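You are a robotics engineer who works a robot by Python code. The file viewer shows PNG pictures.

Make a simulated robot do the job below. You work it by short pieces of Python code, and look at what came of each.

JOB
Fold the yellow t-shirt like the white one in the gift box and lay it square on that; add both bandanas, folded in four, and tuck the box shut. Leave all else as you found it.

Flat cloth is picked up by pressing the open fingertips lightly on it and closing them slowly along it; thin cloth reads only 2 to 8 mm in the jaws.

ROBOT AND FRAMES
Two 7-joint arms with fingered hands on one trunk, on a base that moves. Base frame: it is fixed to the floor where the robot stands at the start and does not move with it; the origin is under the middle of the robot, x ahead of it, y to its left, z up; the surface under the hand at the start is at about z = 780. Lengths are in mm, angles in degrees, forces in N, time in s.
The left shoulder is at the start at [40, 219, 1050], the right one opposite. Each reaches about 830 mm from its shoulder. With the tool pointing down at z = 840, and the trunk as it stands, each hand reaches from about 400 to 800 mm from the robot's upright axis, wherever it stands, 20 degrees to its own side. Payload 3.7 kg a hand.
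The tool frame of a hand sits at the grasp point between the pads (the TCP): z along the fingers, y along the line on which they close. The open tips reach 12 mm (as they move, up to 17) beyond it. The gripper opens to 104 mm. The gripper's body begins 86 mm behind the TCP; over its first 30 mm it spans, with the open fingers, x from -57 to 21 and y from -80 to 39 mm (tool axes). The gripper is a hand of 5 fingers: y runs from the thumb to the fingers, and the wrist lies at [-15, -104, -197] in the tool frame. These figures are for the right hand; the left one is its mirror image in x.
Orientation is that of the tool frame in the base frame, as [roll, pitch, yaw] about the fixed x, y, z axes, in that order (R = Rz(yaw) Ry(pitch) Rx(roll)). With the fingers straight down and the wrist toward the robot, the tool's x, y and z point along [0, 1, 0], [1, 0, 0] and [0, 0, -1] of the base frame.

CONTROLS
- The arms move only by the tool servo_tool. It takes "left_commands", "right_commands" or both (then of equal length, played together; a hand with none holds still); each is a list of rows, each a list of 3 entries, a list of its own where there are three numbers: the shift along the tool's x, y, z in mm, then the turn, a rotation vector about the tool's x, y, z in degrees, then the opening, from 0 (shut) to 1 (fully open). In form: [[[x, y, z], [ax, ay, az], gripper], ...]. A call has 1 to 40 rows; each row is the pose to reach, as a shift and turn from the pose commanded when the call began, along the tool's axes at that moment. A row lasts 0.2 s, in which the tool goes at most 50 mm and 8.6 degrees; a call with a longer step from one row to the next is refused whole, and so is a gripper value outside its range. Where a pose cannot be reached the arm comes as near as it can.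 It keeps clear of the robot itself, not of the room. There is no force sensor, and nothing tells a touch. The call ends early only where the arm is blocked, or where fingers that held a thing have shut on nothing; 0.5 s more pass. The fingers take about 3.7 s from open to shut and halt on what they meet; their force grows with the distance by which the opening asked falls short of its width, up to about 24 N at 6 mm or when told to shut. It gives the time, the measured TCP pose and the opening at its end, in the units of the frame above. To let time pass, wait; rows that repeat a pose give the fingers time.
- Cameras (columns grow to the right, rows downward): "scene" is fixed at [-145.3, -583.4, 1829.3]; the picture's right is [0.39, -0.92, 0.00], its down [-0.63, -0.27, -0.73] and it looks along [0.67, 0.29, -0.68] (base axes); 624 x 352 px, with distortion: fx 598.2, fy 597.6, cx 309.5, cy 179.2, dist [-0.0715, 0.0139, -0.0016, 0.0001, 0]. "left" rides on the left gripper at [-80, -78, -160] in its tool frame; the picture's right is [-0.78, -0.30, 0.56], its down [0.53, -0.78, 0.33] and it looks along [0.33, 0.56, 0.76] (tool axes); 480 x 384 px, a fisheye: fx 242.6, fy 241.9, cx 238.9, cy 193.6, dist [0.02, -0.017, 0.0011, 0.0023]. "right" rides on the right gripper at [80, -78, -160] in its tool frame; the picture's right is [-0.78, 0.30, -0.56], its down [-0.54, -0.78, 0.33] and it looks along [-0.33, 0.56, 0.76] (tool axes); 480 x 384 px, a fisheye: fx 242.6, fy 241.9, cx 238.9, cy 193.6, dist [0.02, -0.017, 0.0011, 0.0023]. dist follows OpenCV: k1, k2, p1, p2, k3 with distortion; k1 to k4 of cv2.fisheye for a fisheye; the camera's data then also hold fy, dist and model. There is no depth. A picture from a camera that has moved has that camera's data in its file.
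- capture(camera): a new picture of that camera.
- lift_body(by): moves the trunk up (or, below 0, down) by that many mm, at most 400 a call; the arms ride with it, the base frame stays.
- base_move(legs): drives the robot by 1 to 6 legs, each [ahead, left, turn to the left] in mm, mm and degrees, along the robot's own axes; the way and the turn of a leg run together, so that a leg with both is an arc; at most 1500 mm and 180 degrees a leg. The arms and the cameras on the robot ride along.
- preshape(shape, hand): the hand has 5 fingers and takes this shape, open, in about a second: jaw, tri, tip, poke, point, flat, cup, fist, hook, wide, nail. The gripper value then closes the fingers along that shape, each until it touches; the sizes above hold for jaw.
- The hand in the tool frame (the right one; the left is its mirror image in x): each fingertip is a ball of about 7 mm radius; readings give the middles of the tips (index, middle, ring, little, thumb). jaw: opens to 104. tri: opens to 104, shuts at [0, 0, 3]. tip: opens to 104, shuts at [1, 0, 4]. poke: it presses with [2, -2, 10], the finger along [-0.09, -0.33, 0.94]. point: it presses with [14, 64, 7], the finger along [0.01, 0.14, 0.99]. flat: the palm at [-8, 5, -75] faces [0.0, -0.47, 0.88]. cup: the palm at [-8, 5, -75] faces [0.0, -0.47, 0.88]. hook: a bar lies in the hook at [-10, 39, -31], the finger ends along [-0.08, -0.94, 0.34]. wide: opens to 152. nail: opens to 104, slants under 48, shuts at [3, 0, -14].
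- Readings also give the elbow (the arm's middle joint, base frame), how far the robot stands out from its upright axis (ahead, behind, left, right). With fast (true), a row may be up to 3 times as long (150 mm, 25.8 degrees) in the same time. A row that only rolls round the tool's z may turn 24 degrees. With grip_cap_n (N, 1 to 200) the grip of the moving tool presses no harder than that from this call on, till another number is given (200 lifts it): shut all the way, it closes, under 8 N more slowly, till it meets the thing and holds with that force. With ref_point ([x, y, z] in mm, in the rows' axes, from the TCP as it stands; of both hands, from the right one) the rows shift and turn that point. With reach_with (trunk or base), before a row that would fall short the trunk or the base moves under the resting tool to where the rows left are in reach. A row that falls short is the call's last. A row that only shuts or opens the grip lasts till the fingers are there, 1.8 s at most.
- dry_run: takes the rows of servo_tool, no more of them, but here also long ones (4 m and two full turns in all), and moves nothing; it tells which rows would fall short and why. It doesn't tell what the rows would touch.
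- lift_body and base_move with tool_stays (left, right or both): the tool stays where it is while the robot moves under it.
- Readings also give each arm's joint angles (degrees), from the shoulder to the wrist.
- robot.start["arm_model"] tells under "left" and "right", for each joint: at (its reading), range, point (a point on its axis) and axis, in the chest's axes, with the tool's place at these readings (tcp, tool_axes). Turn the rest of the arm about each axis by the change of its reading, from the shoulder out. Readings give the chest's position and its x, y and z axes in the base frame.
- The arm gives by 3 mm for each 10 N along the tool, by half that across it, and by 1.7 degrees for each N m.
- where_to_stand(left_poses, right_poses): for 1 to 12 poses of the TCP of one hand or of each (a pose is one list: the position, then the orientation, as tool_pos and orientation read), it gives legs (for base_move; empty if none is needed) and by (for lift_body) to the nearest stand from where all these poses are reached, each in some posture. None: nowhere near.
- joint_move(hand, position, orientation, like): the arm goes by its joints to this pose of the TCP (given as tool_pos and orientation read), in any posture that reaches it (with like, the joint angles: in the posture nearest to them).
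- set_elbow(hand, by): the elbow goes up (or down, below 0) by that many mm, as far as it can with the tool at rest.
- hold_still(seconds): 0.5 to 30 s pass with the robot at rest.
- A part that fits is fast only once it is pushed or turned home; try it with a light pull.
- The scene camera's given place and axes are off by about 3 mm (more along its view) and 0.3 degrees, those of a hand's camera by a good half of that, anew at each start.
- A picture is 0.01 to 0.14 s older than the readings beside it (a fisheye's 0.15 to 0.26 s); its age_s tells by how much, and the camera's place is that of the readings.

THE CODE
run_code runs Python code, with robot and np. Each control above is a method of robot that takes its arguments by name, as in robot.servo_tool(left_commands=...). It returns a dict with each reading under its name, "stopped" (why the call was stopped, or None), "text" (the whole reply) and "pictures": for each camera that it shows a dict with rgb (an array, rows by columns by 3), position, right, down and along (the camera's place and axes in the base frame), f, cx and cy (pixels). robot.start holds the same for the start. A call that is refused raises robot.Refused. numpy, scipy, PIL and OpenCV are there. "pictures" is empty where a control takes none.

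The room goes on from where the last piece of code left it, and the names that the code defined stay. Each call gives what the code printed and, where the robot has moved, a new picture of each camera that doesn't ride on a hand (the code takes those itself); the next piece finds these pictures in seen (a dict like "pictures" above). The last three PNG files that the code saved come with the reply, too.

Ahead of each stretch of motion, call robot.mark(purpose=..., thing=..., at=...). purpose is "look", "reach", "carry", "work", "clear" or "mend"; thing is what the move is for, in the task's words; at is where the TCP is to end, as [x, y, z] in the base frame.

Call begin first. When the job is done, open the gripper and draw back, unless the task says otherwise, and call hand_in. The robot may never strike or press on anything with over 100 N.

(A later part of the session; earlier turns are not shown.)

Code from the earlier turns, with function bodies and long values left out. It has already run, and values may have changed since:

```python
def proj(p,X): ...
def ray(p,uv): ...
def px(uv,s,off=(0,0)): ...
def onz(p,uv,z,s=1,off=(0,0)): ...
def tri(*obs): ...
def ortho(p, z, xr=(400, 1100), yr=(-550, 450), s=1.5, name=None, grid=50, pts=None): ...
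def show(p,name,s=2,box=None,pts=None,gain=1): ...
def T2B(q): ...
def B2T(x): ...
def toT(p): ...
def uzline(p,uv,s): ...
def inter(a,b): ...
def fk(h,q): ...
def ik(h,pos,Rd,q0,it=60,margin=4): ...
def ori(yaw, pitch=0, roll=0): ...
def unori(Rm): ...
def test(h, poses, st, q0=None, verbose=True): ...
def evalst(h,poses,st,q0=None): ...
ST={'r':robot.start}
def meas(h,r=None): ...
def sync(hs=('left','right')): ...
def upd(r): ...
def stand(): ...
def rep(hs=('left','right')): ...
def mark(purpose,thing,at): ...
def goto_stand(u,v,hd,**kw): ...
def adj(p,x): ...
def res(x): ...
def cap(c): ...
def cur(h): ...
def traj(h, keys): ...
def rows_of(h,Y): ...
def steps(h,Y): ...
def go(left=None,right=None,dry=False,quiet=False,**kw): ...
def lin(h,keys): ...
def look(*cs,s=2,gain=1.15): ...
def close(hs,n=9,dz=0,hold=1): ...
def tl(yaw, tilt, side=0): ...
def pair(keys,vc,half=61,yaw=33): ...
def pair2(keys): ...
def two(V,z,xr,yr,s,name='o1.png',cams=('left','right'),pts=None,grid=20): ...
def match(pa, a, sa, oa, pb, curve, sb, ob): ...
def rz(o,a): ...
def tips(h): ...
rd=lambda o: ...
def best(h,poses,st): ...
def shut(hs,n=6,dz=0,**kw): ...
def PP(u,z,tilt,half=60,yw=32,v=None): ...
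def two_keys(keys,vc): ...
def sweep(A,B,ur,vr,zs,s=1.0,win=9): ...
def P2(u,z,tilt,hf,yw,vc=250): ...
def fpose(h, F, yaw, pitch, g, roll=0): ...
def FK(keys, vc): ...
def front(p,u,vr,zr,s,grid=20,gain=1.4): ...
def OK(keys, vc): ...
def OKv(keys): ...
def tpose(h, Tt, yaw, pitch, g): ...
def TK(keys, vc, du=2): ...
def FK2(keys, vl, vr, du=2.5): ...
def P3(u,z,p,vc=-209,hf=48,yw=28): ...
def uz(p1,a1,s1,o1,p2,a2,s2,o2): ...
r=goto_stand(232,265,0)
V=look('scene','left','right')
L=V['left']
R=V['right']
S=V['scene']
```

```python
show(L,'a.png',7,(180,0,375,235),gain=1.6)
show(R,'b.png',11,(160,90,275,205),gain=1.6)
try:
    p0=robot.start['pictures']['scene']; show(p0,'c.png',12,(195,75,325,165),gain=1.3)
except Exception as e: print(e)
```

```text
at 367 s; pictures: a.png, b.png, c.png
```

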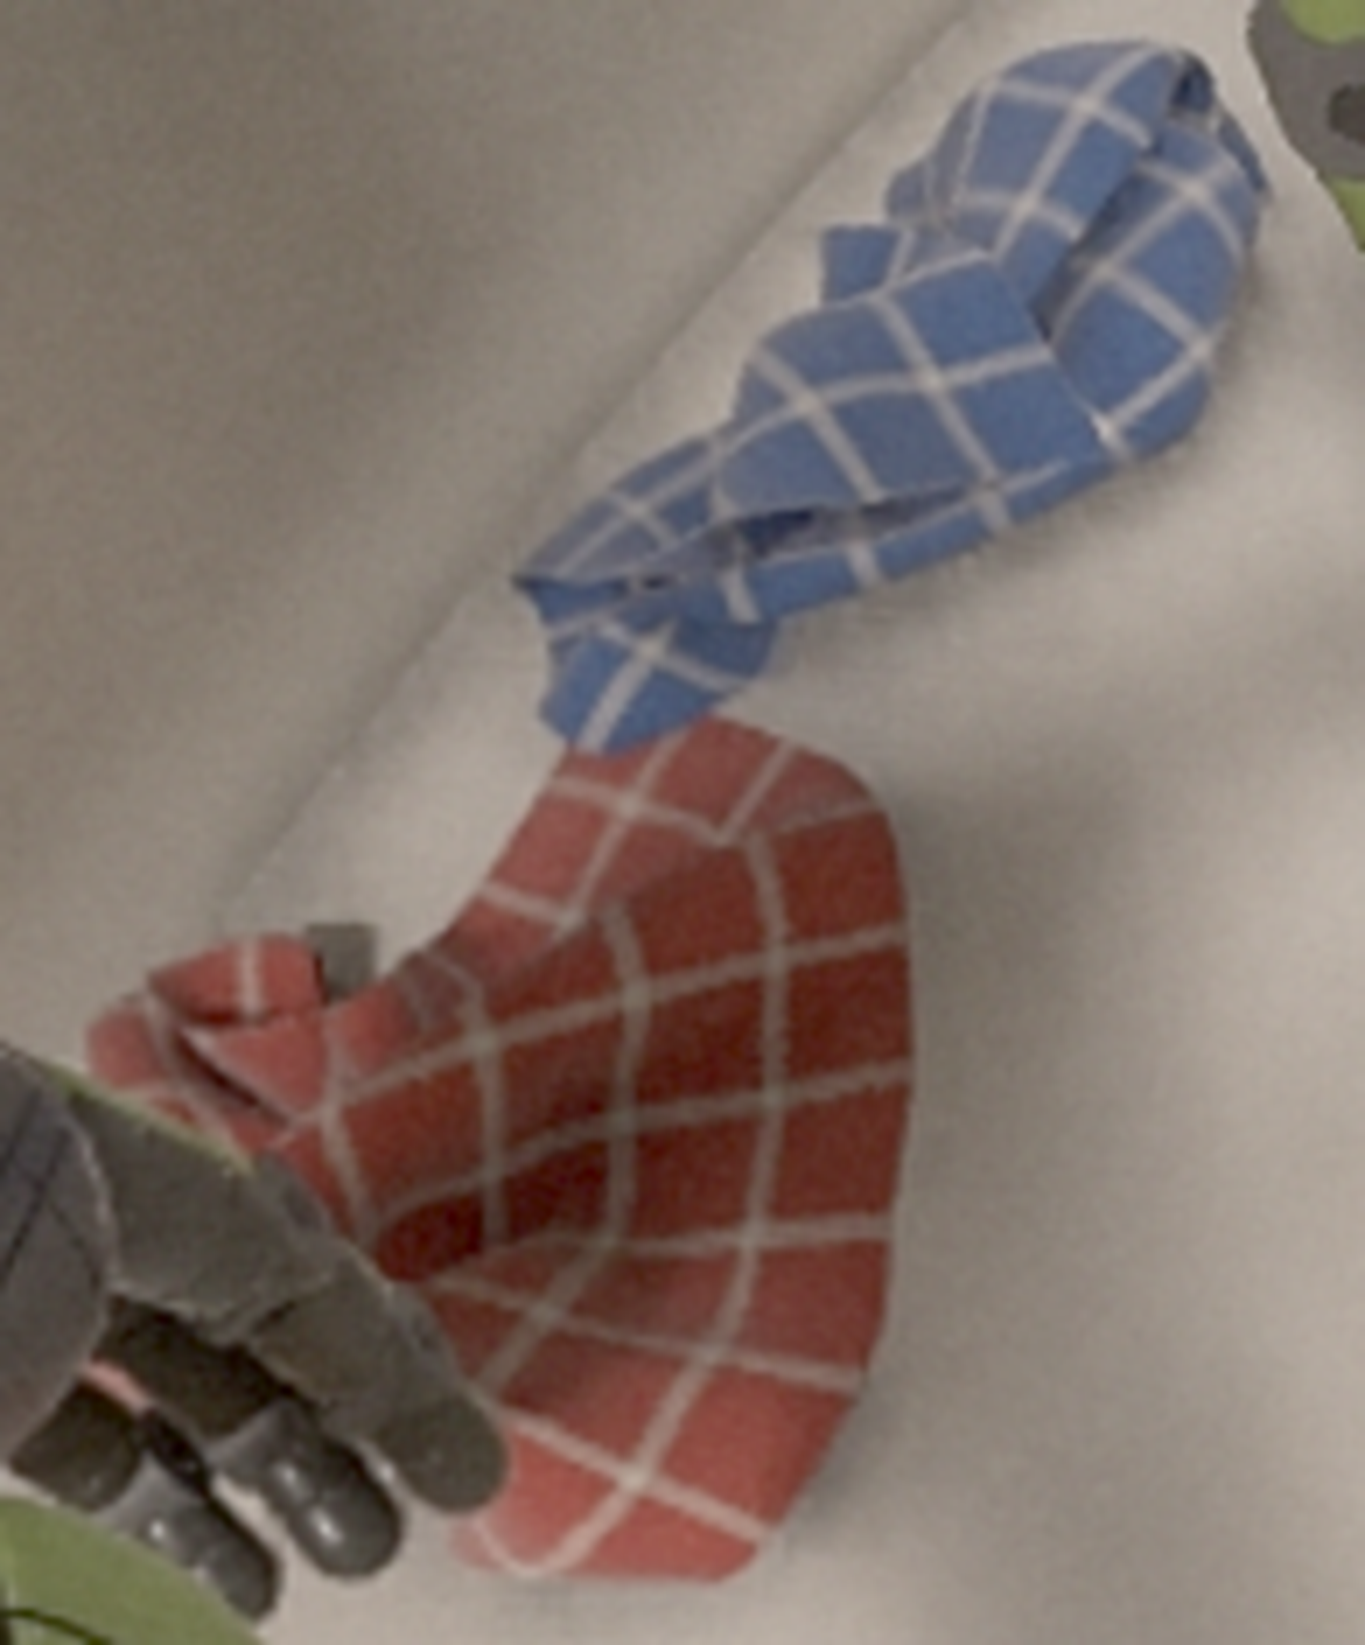

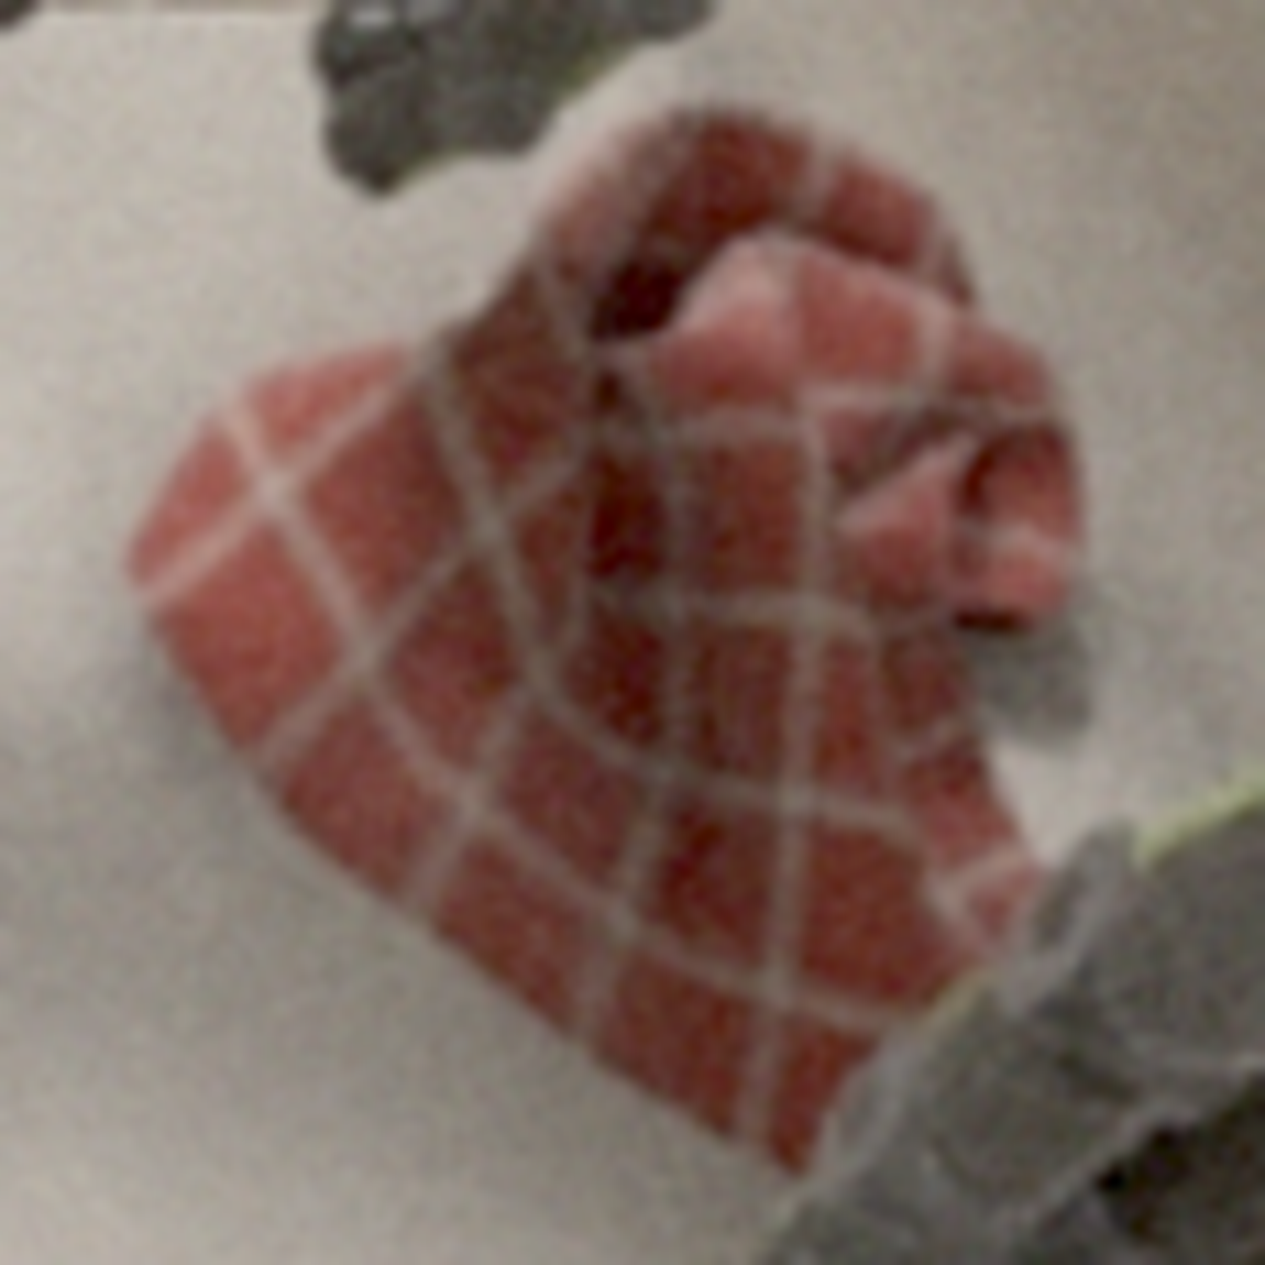

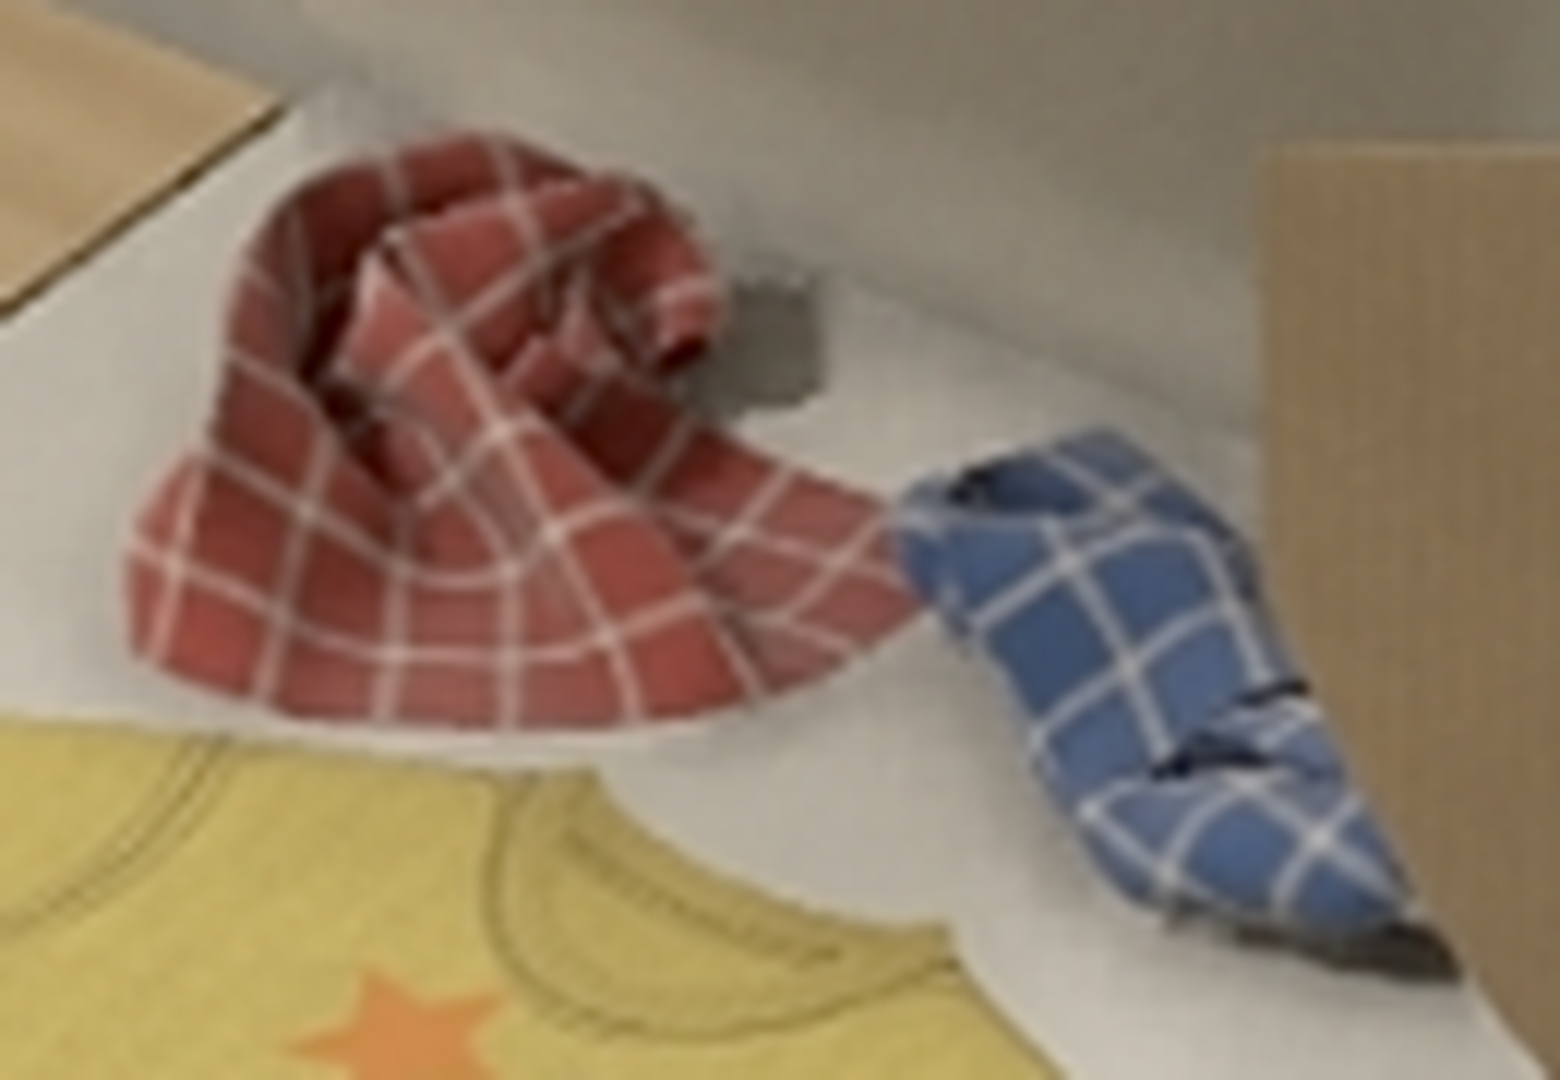

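```python
mark('reach','red bandana',[928,314,786])
kl=[(4,[918,330,835,-8,0,0,.26]),(8,[927,314,786,-2,0,0,.22])]
kr=[(5,[720,120,900,35,5,0,.36]),(8,[700,110,890,35,0,0,.36])]
go(left=kl,right=kr,dry=True)
```

```text
{'left': (np.float64(22.6), np.float64(5.0)), 'right': (np.float64(31.6), np.float64(2.1))}
every row is in reach
left fingertips at the last pose, as now bent (base frame): [[993.0, 130.0, 783.0], [997.0, 146.0, 783.0], [1000.0, 162.0, 787.0], [1006.0, 177.0, 799.0], [944.0, 148.0, 784.0]]
right fingertips at the last pose, as now bent (base frame): [[729.0, -2.0, 886.0], [736.0, -17.0, 886.0], [744.0, -33.0, 890.0], [752.0, -45.0, 902.0], [685.0, -29.0, 887.0]]
at 367 s; pictures: scene
```

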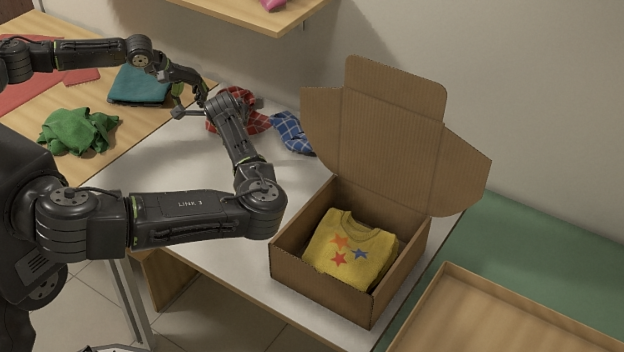

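```python
go(left=kl,right=kr)
V=look('left','right')
two(V,785,(850,1100),(200,450),3,grid=25,name='a.png',pts=tips('left'));print(tips('left').round())
```

```text
t 369.5 stopped None stand [ 236.6  271.4    0.  1149.5]
  left [927.4 314.5 787.7] [-2.1 -0.  -0.2] w 24.8 | meas-cmd [0.4 0.5 1.7] q [ 74   2 -91  37  54 -47  47] elb [ 579.  485. 1061.]
  right [700.  111.3 889.8] [34.9 -0.1 -0. ] w 35.6 | meas-cmd [ 0.   1.3 -0.2] q [ 69  57 -76 118  61 -58  29] elb [ 454. -201. 1086.]
  wall 5s
[[946. 308. 783.]
 [947. 325. 783.]
 [949. 341. 787.]
 [951. 356. 800.]
 [908. 315. 784.]]
at 369 s; pictures: scene, left.png, right.png, a.png
```

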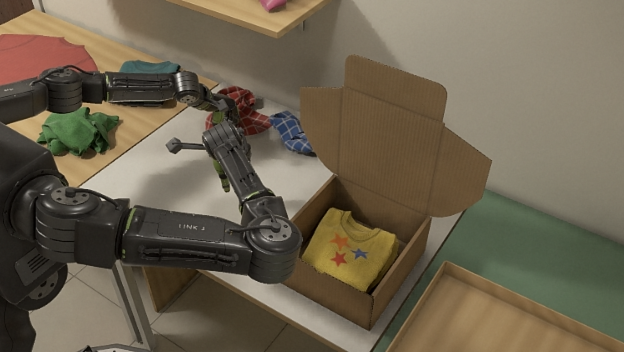

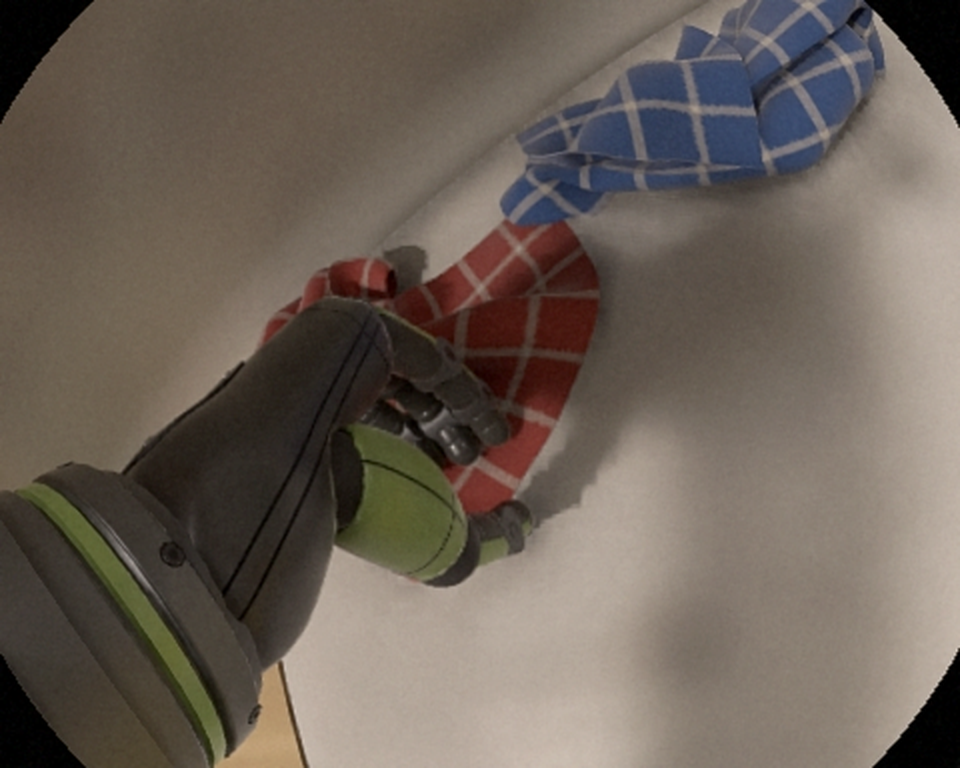

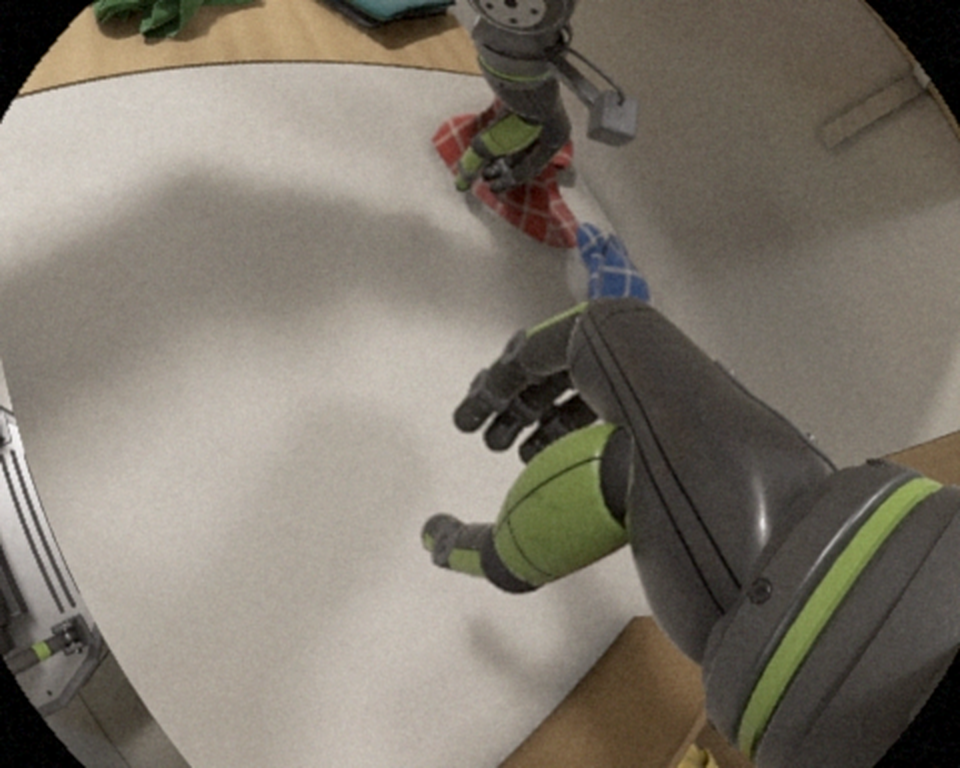

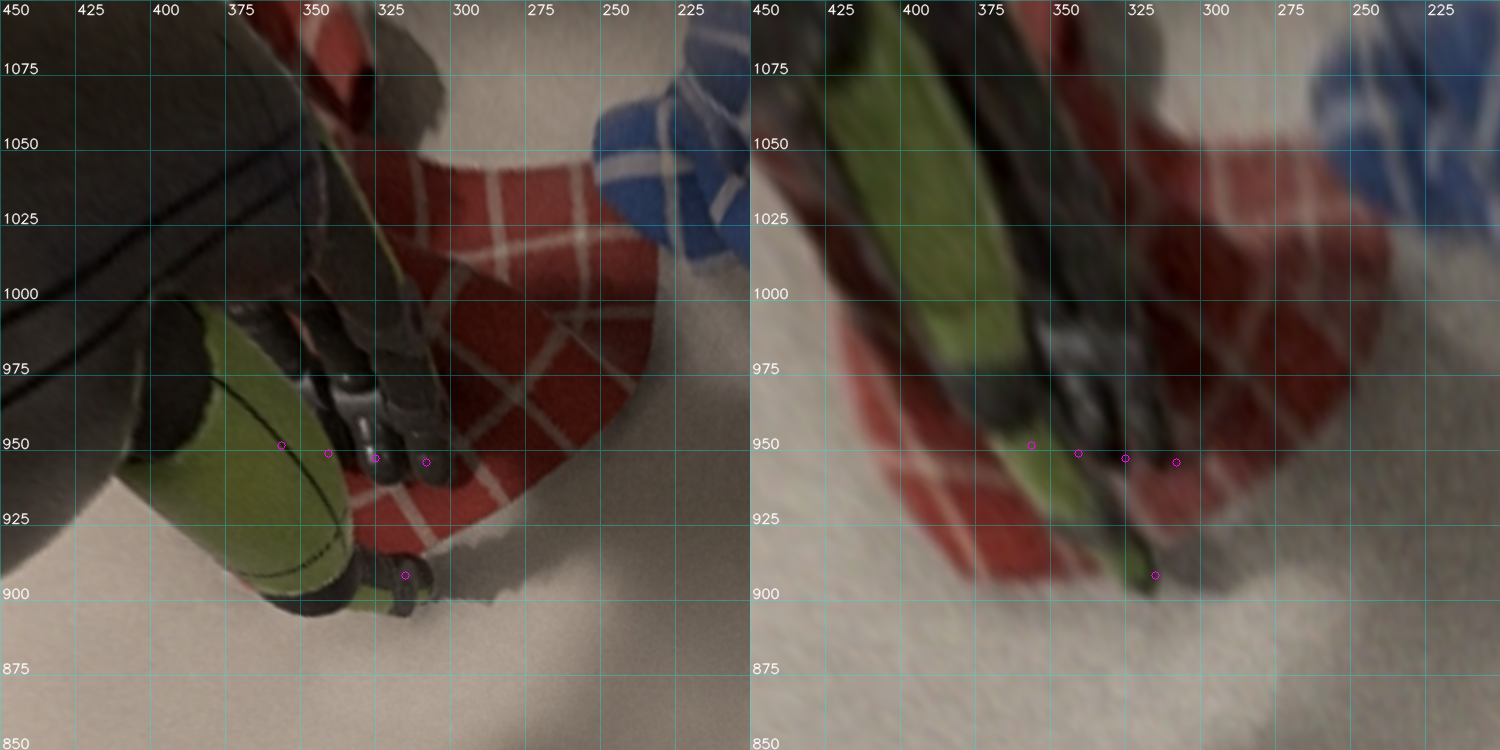

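```python
go(left=lin('left',[(1,[928,314,784.5,-2,0,0,.2]),(7,[933,314,784.5,-2,0,0,0]),(8,[933,314,784.5,-2,0,0,0])]),grip_cap_n=12)
mark('carry','red bandana',[905,314,840])
go(left=[(4,[905,314,840,-5,5,0,0])])
V=look('left','right')
```

```text
t 372.9 stopped None stand [ 236.6  271.4    0.  1149.6]
  left [933.6 313.6 787.9] [-2.1 -0.1 -0.3] w 0.0 | meas-cmd [ 0.6 -0.4  3.4] q [ 74   0 -90  32  56 -46  43] elb [ 579.  471. 1060.]
  wall 14s
t 374.2 stopped None stand [ 236.6  271.4    0.  1149.6]
  left [905.3 314.7 840.8] [-4.8  4.9  0.1] w 0.0 | meas-cmd [0.3 0.7 0.8] q [ 79  13 -95  62  47 -52  61] elb [ 582.  546. 1090.]
  wall 3s
at 375 s; pictures: scene, left.png, right.png
```

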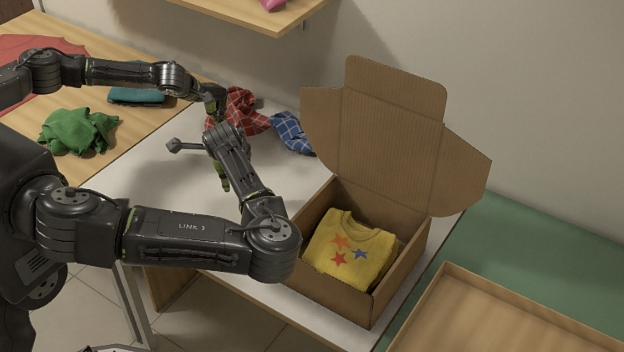

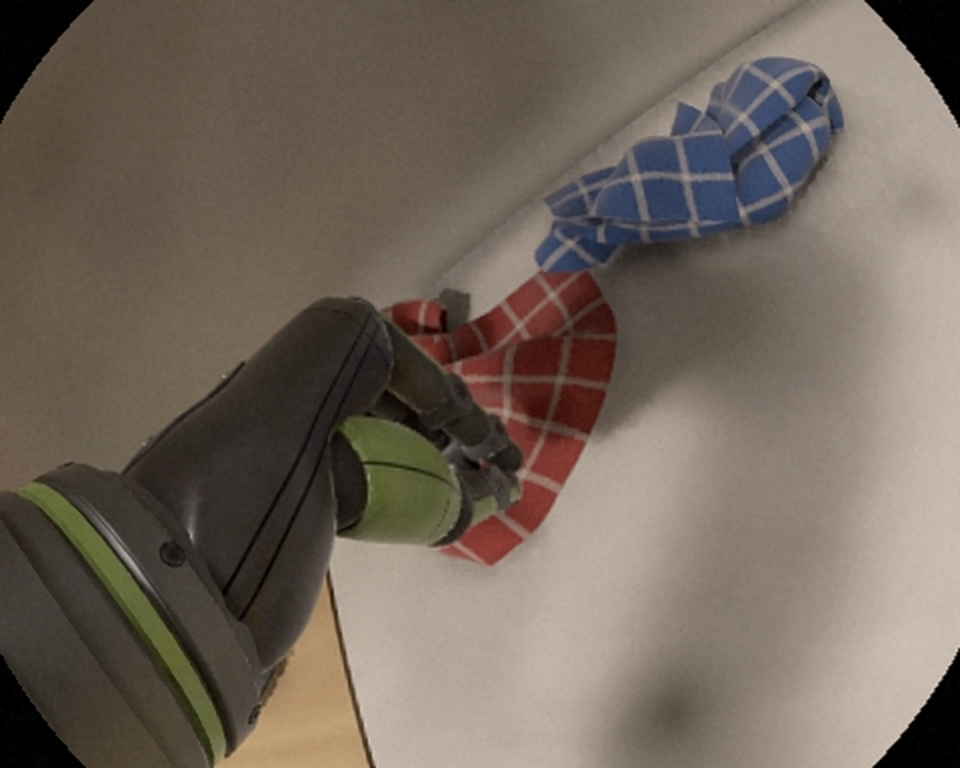

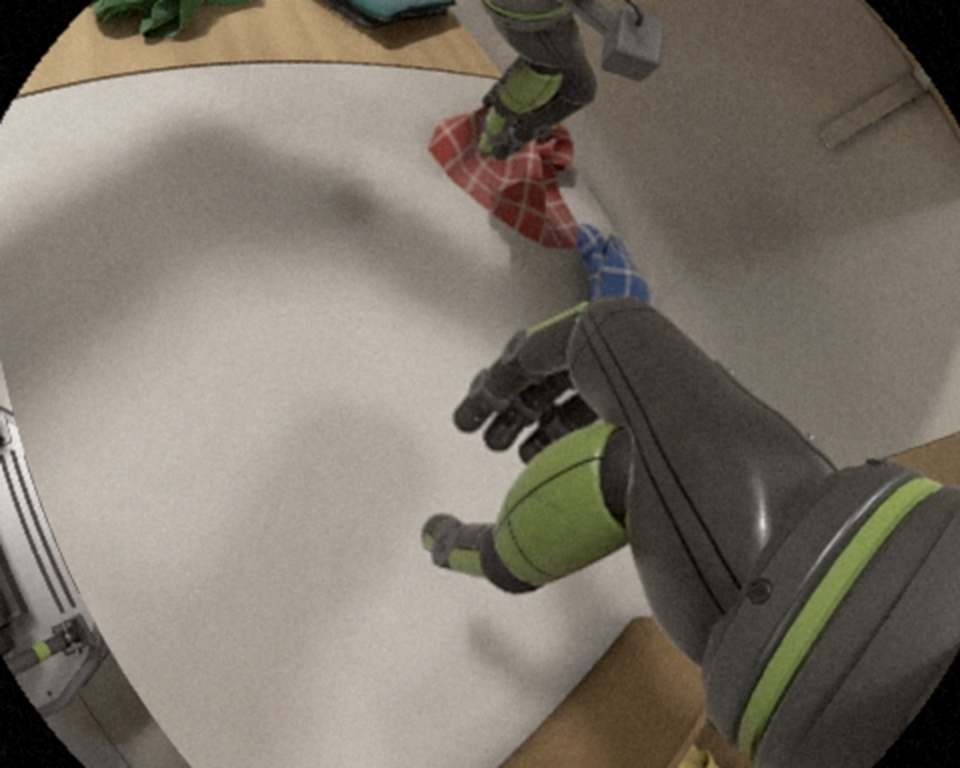

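```python
mark('mend','red bandana',[946,308,785])
kl=[(3,[936,309,822,-3,2.5,0,.3]),(6,[946,308,785,-3,2.5,0,.32])]
go(left=kl)
V=look('left','right')
two(V,785,(850,1100),(200,450),3,grid=25,name='a.png',pts=tips('left'));print(tips('left').round(1))
```

```text
t 376.4 stopped None stand [ 236.6  271.4    0.  1149.8]
  left [947.4 307.6 788.4] [-3.1  2.6 -0.1] w 31.4 | meas-cmd [ 1.4 -0.4  3.4] q [ 73  -4 -90  24  57 -41  40] elb [ 577.  450. 1060.]
  wall 3s
[[970.2 300.7 785.3]
 [971.1 316.8 785.1]
 [973.2 333.5 789.8]
 [974.9 347.9 802.3]
 [923.5 309.1 785. ]]
at 376 s; pictures: scene, left.png, right.png, a.png
```

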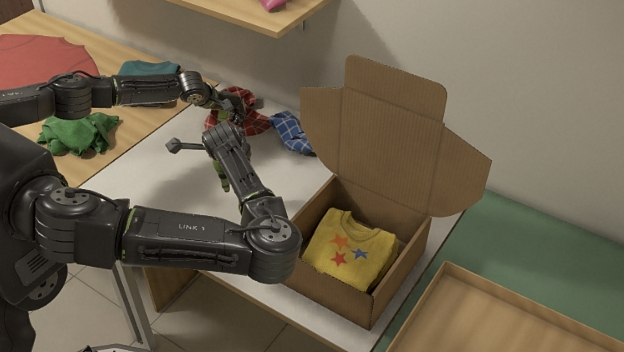

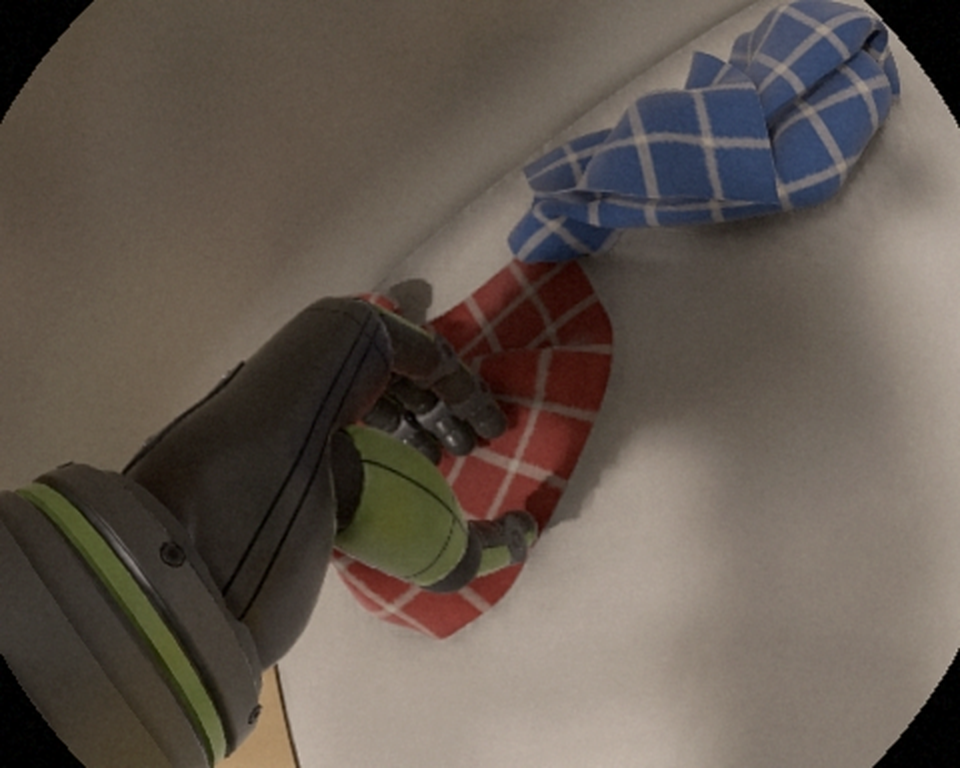

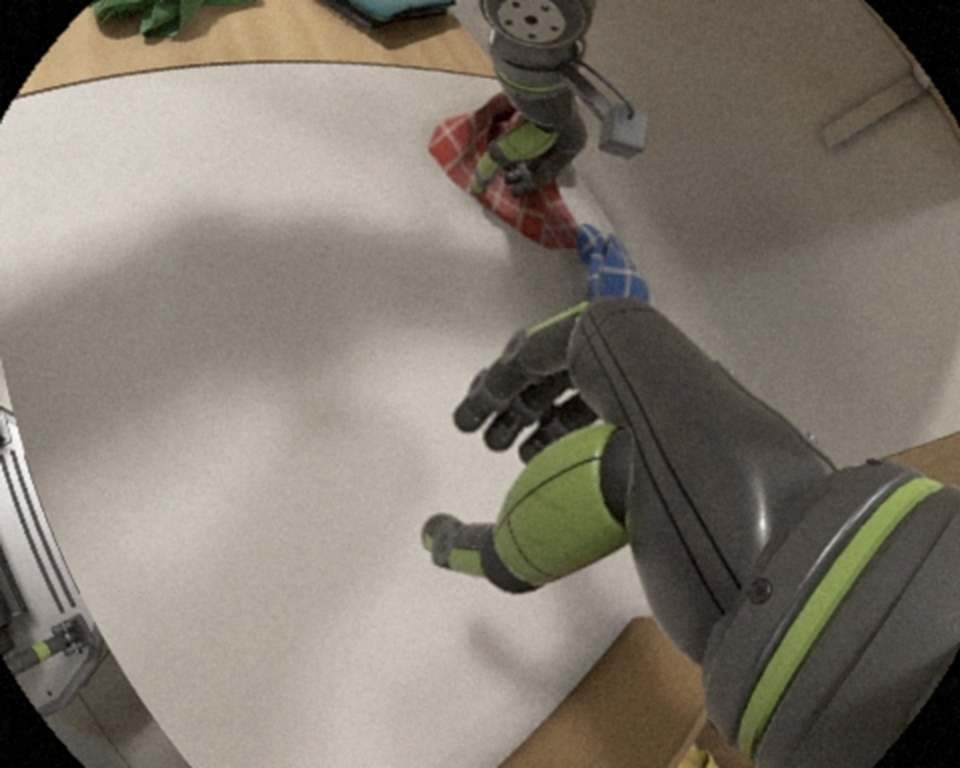

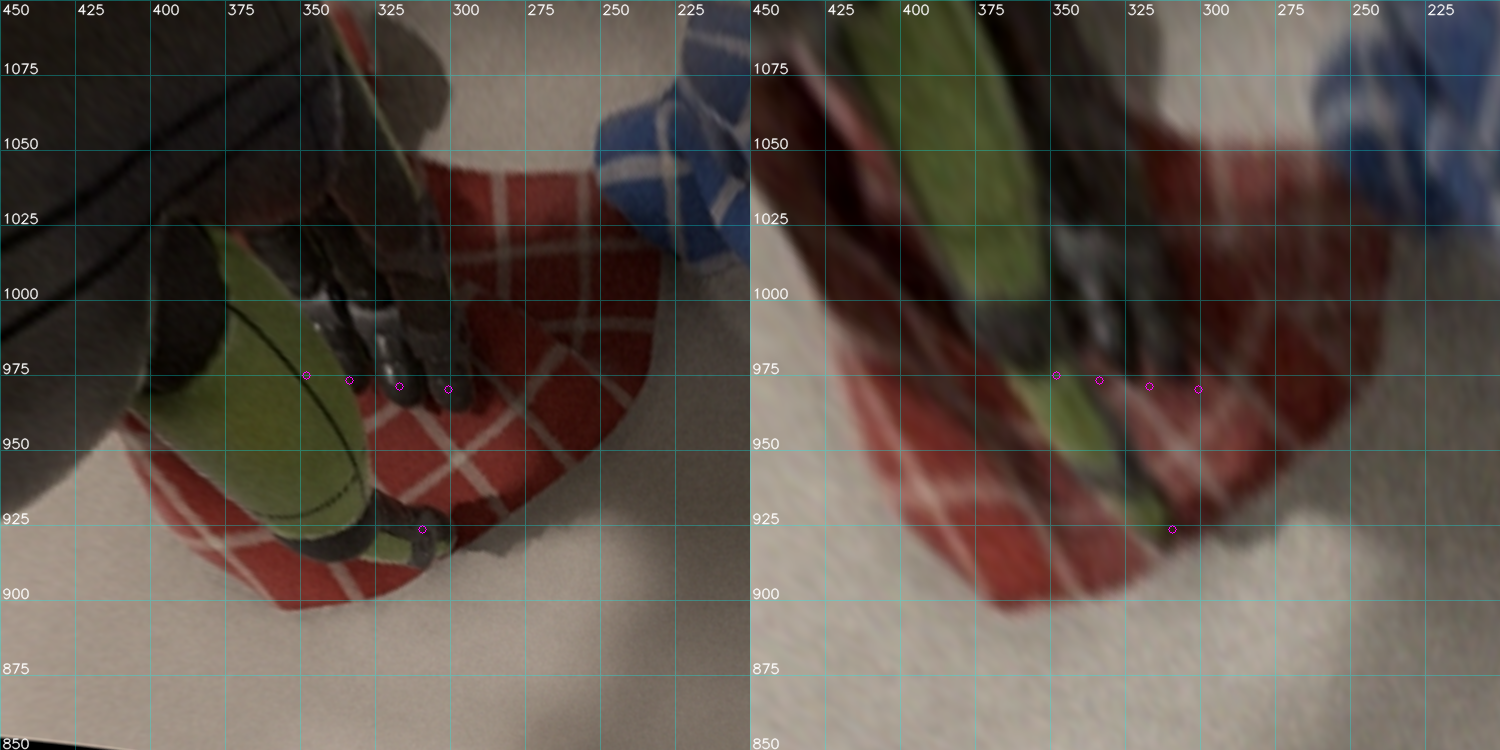

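```python
go(left=lin('left',[(8,[942,308,785,-3,3.5,0,0]),(9,[942,308,785,-3,3.5,0,0])]))
V=look('left');print(ST['r']['left_fingertips'])
show(V['left'],'a.png',6,(180,130,330,330),gain=1.7)
```

```text
t 378.6 stopped None stand [ 236.6  271.4    0.  1149.9]
  left [943.6 308.4 786.5] [-3.   3.3 -0.1] w 7.3 | meas-cmd [1.6 0.4 1.5] q [ 73  -1 -92  30  54 -42  45] elb [ 578.  466. 1058.]
  wall 8s
[[-5.9, 9.7, 4.0], [11.2, 8.0, 2.2], [26.5, 6.1, -0.2], [42.5, 7.5, -12.1], [-1.0, -4.2, 0.2]]
at 379 s; pictures: scene, left.png, a.png
```

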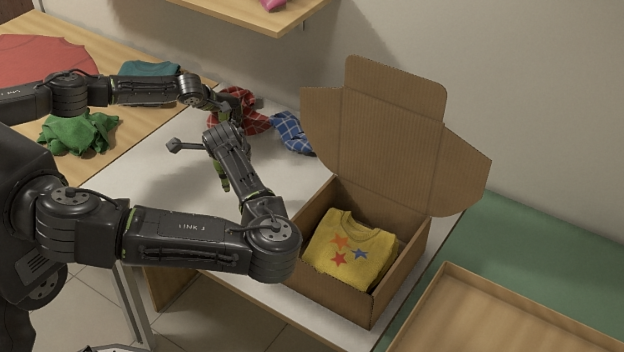

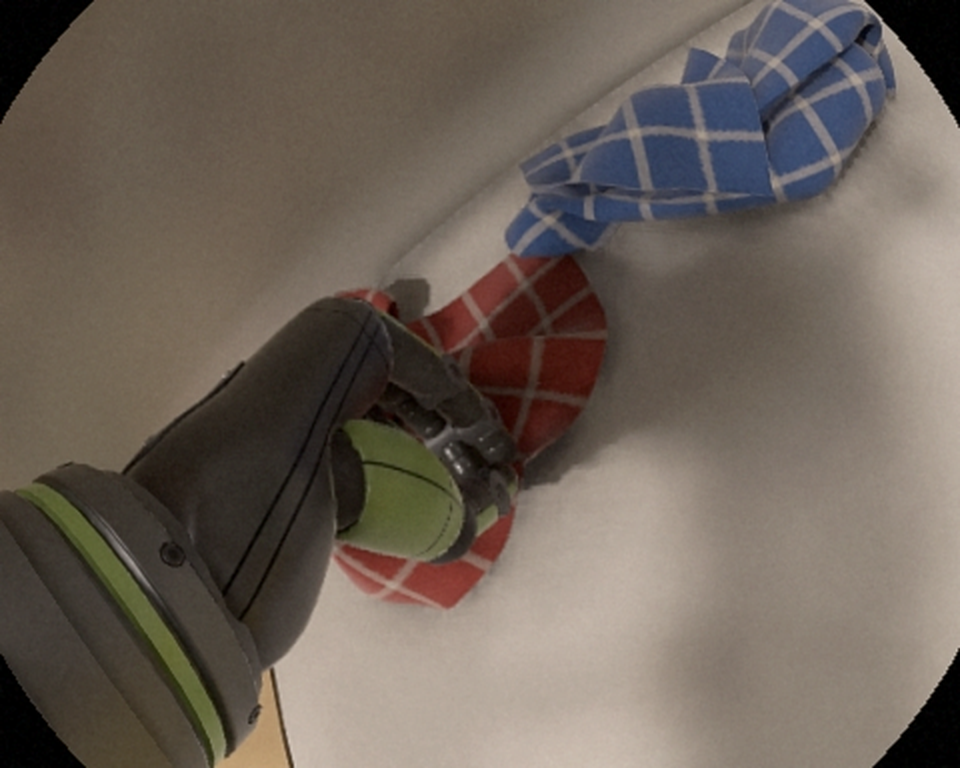

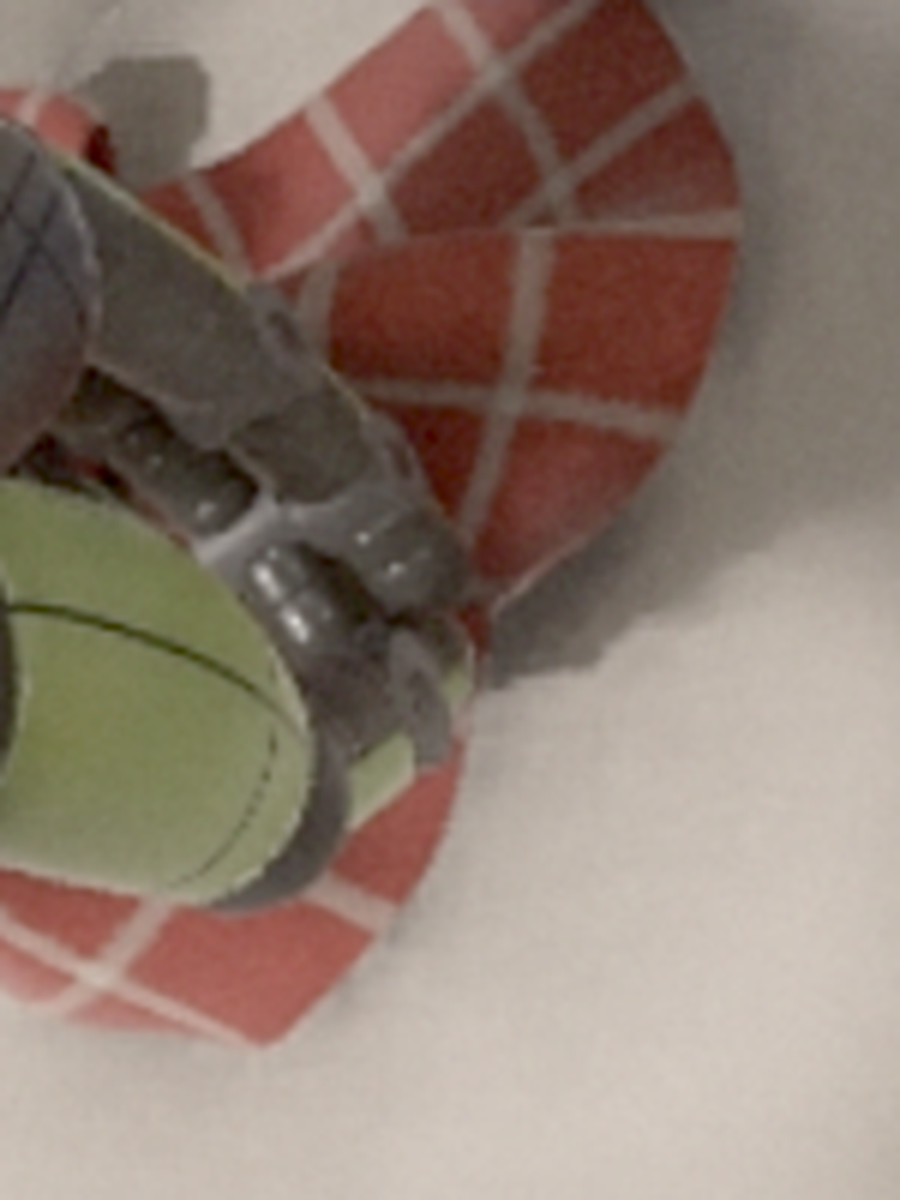

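```python
mark('carry','red bandana',[915,312,835])
go(left=[(4,[915,312,835,-5,6,0,0])])
V=look('left','right');print(ST['r']['left_fingertips'])
```

```text
t 380.6 stopped None stand [ 236.6  271.4    0.  1149.1]
  left [915.7 314.1 834.8] [-5.1  5.9 -0.1] w 4.0 | meas-cmd [ 0.7  2.1 -0.2] q [ 79  12 -96  58  48 -49  60] elb [ 583.  538. 1088.]
  wall 7s
[[-5.9, 9.7, 4.0], [11.8, 6.4, 3.0], [26.9, 4.4, -0.7], [42.3, 5.8, -12.1], [-0.1, -3.1, 1.1]]
at 381 s; pictures: scene, left.png, right.png
```

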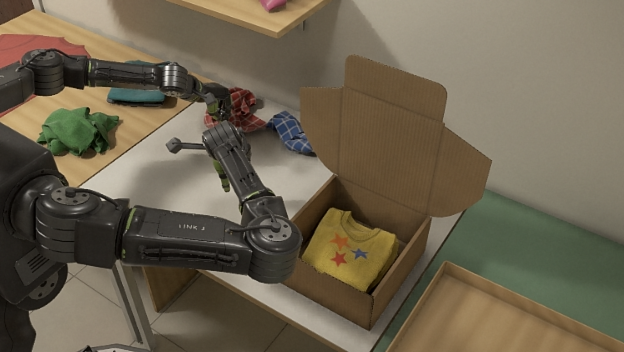

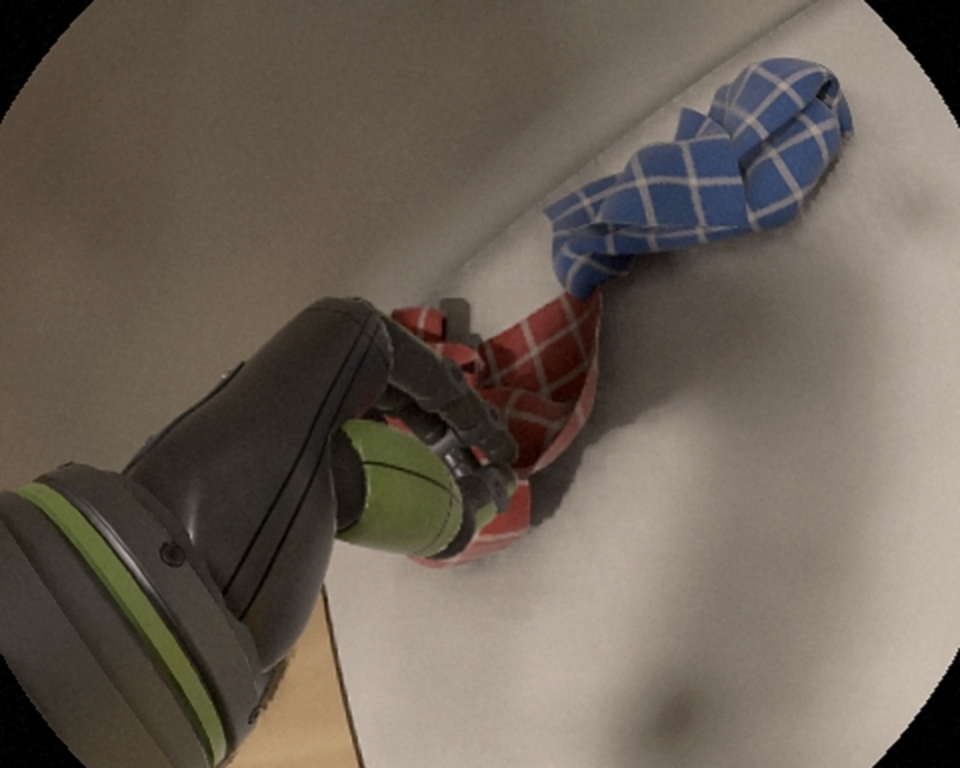

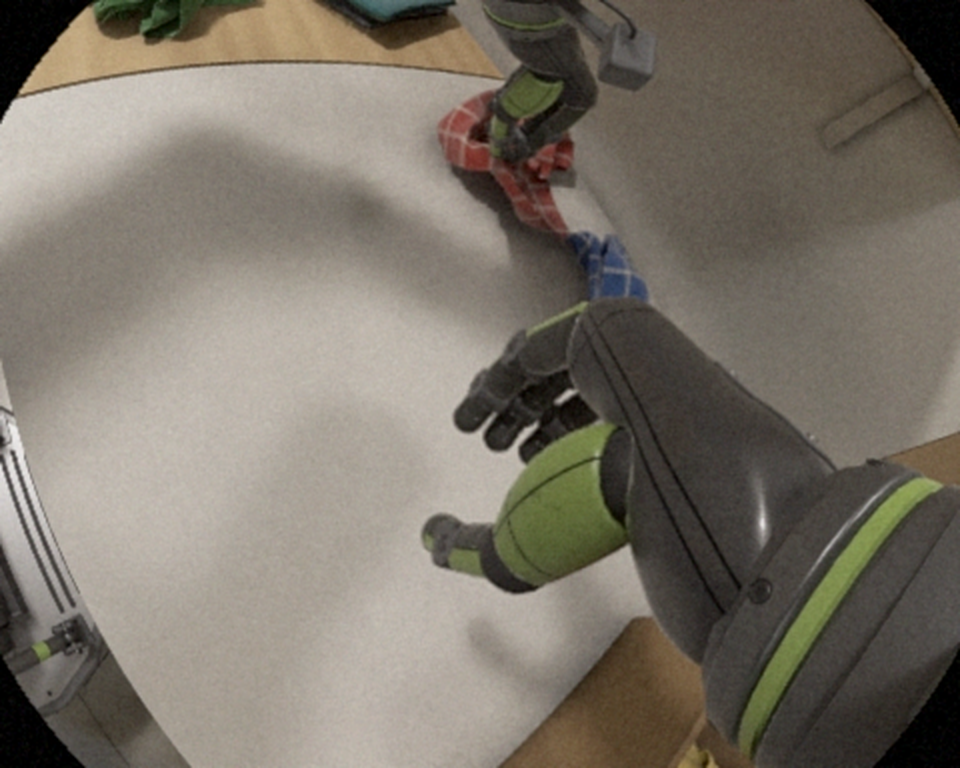

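```python
mark('carry','red bandana',[740,320,955])
go(left=[(4,[850,316,900,-10,14,0,0]),(9,[740,322,955,-15,20,0,0])])
V=look('scene','left','right')
```

```text
t 382.9 stopped None stand [ 236.6  271.4    0.  1148.9]
  left [740.3 324.3 955.7] [-14.9  20.2  -0.4] w 3.6 | meas-cmd [0.3 2.3 0.7] q [ 87  38 -96 123  27 -70  84] elb [ 537.  672. 1133.]
  wall 9s
at 383 s; pictures: scene, scene_z.png, left.png, right.png
```

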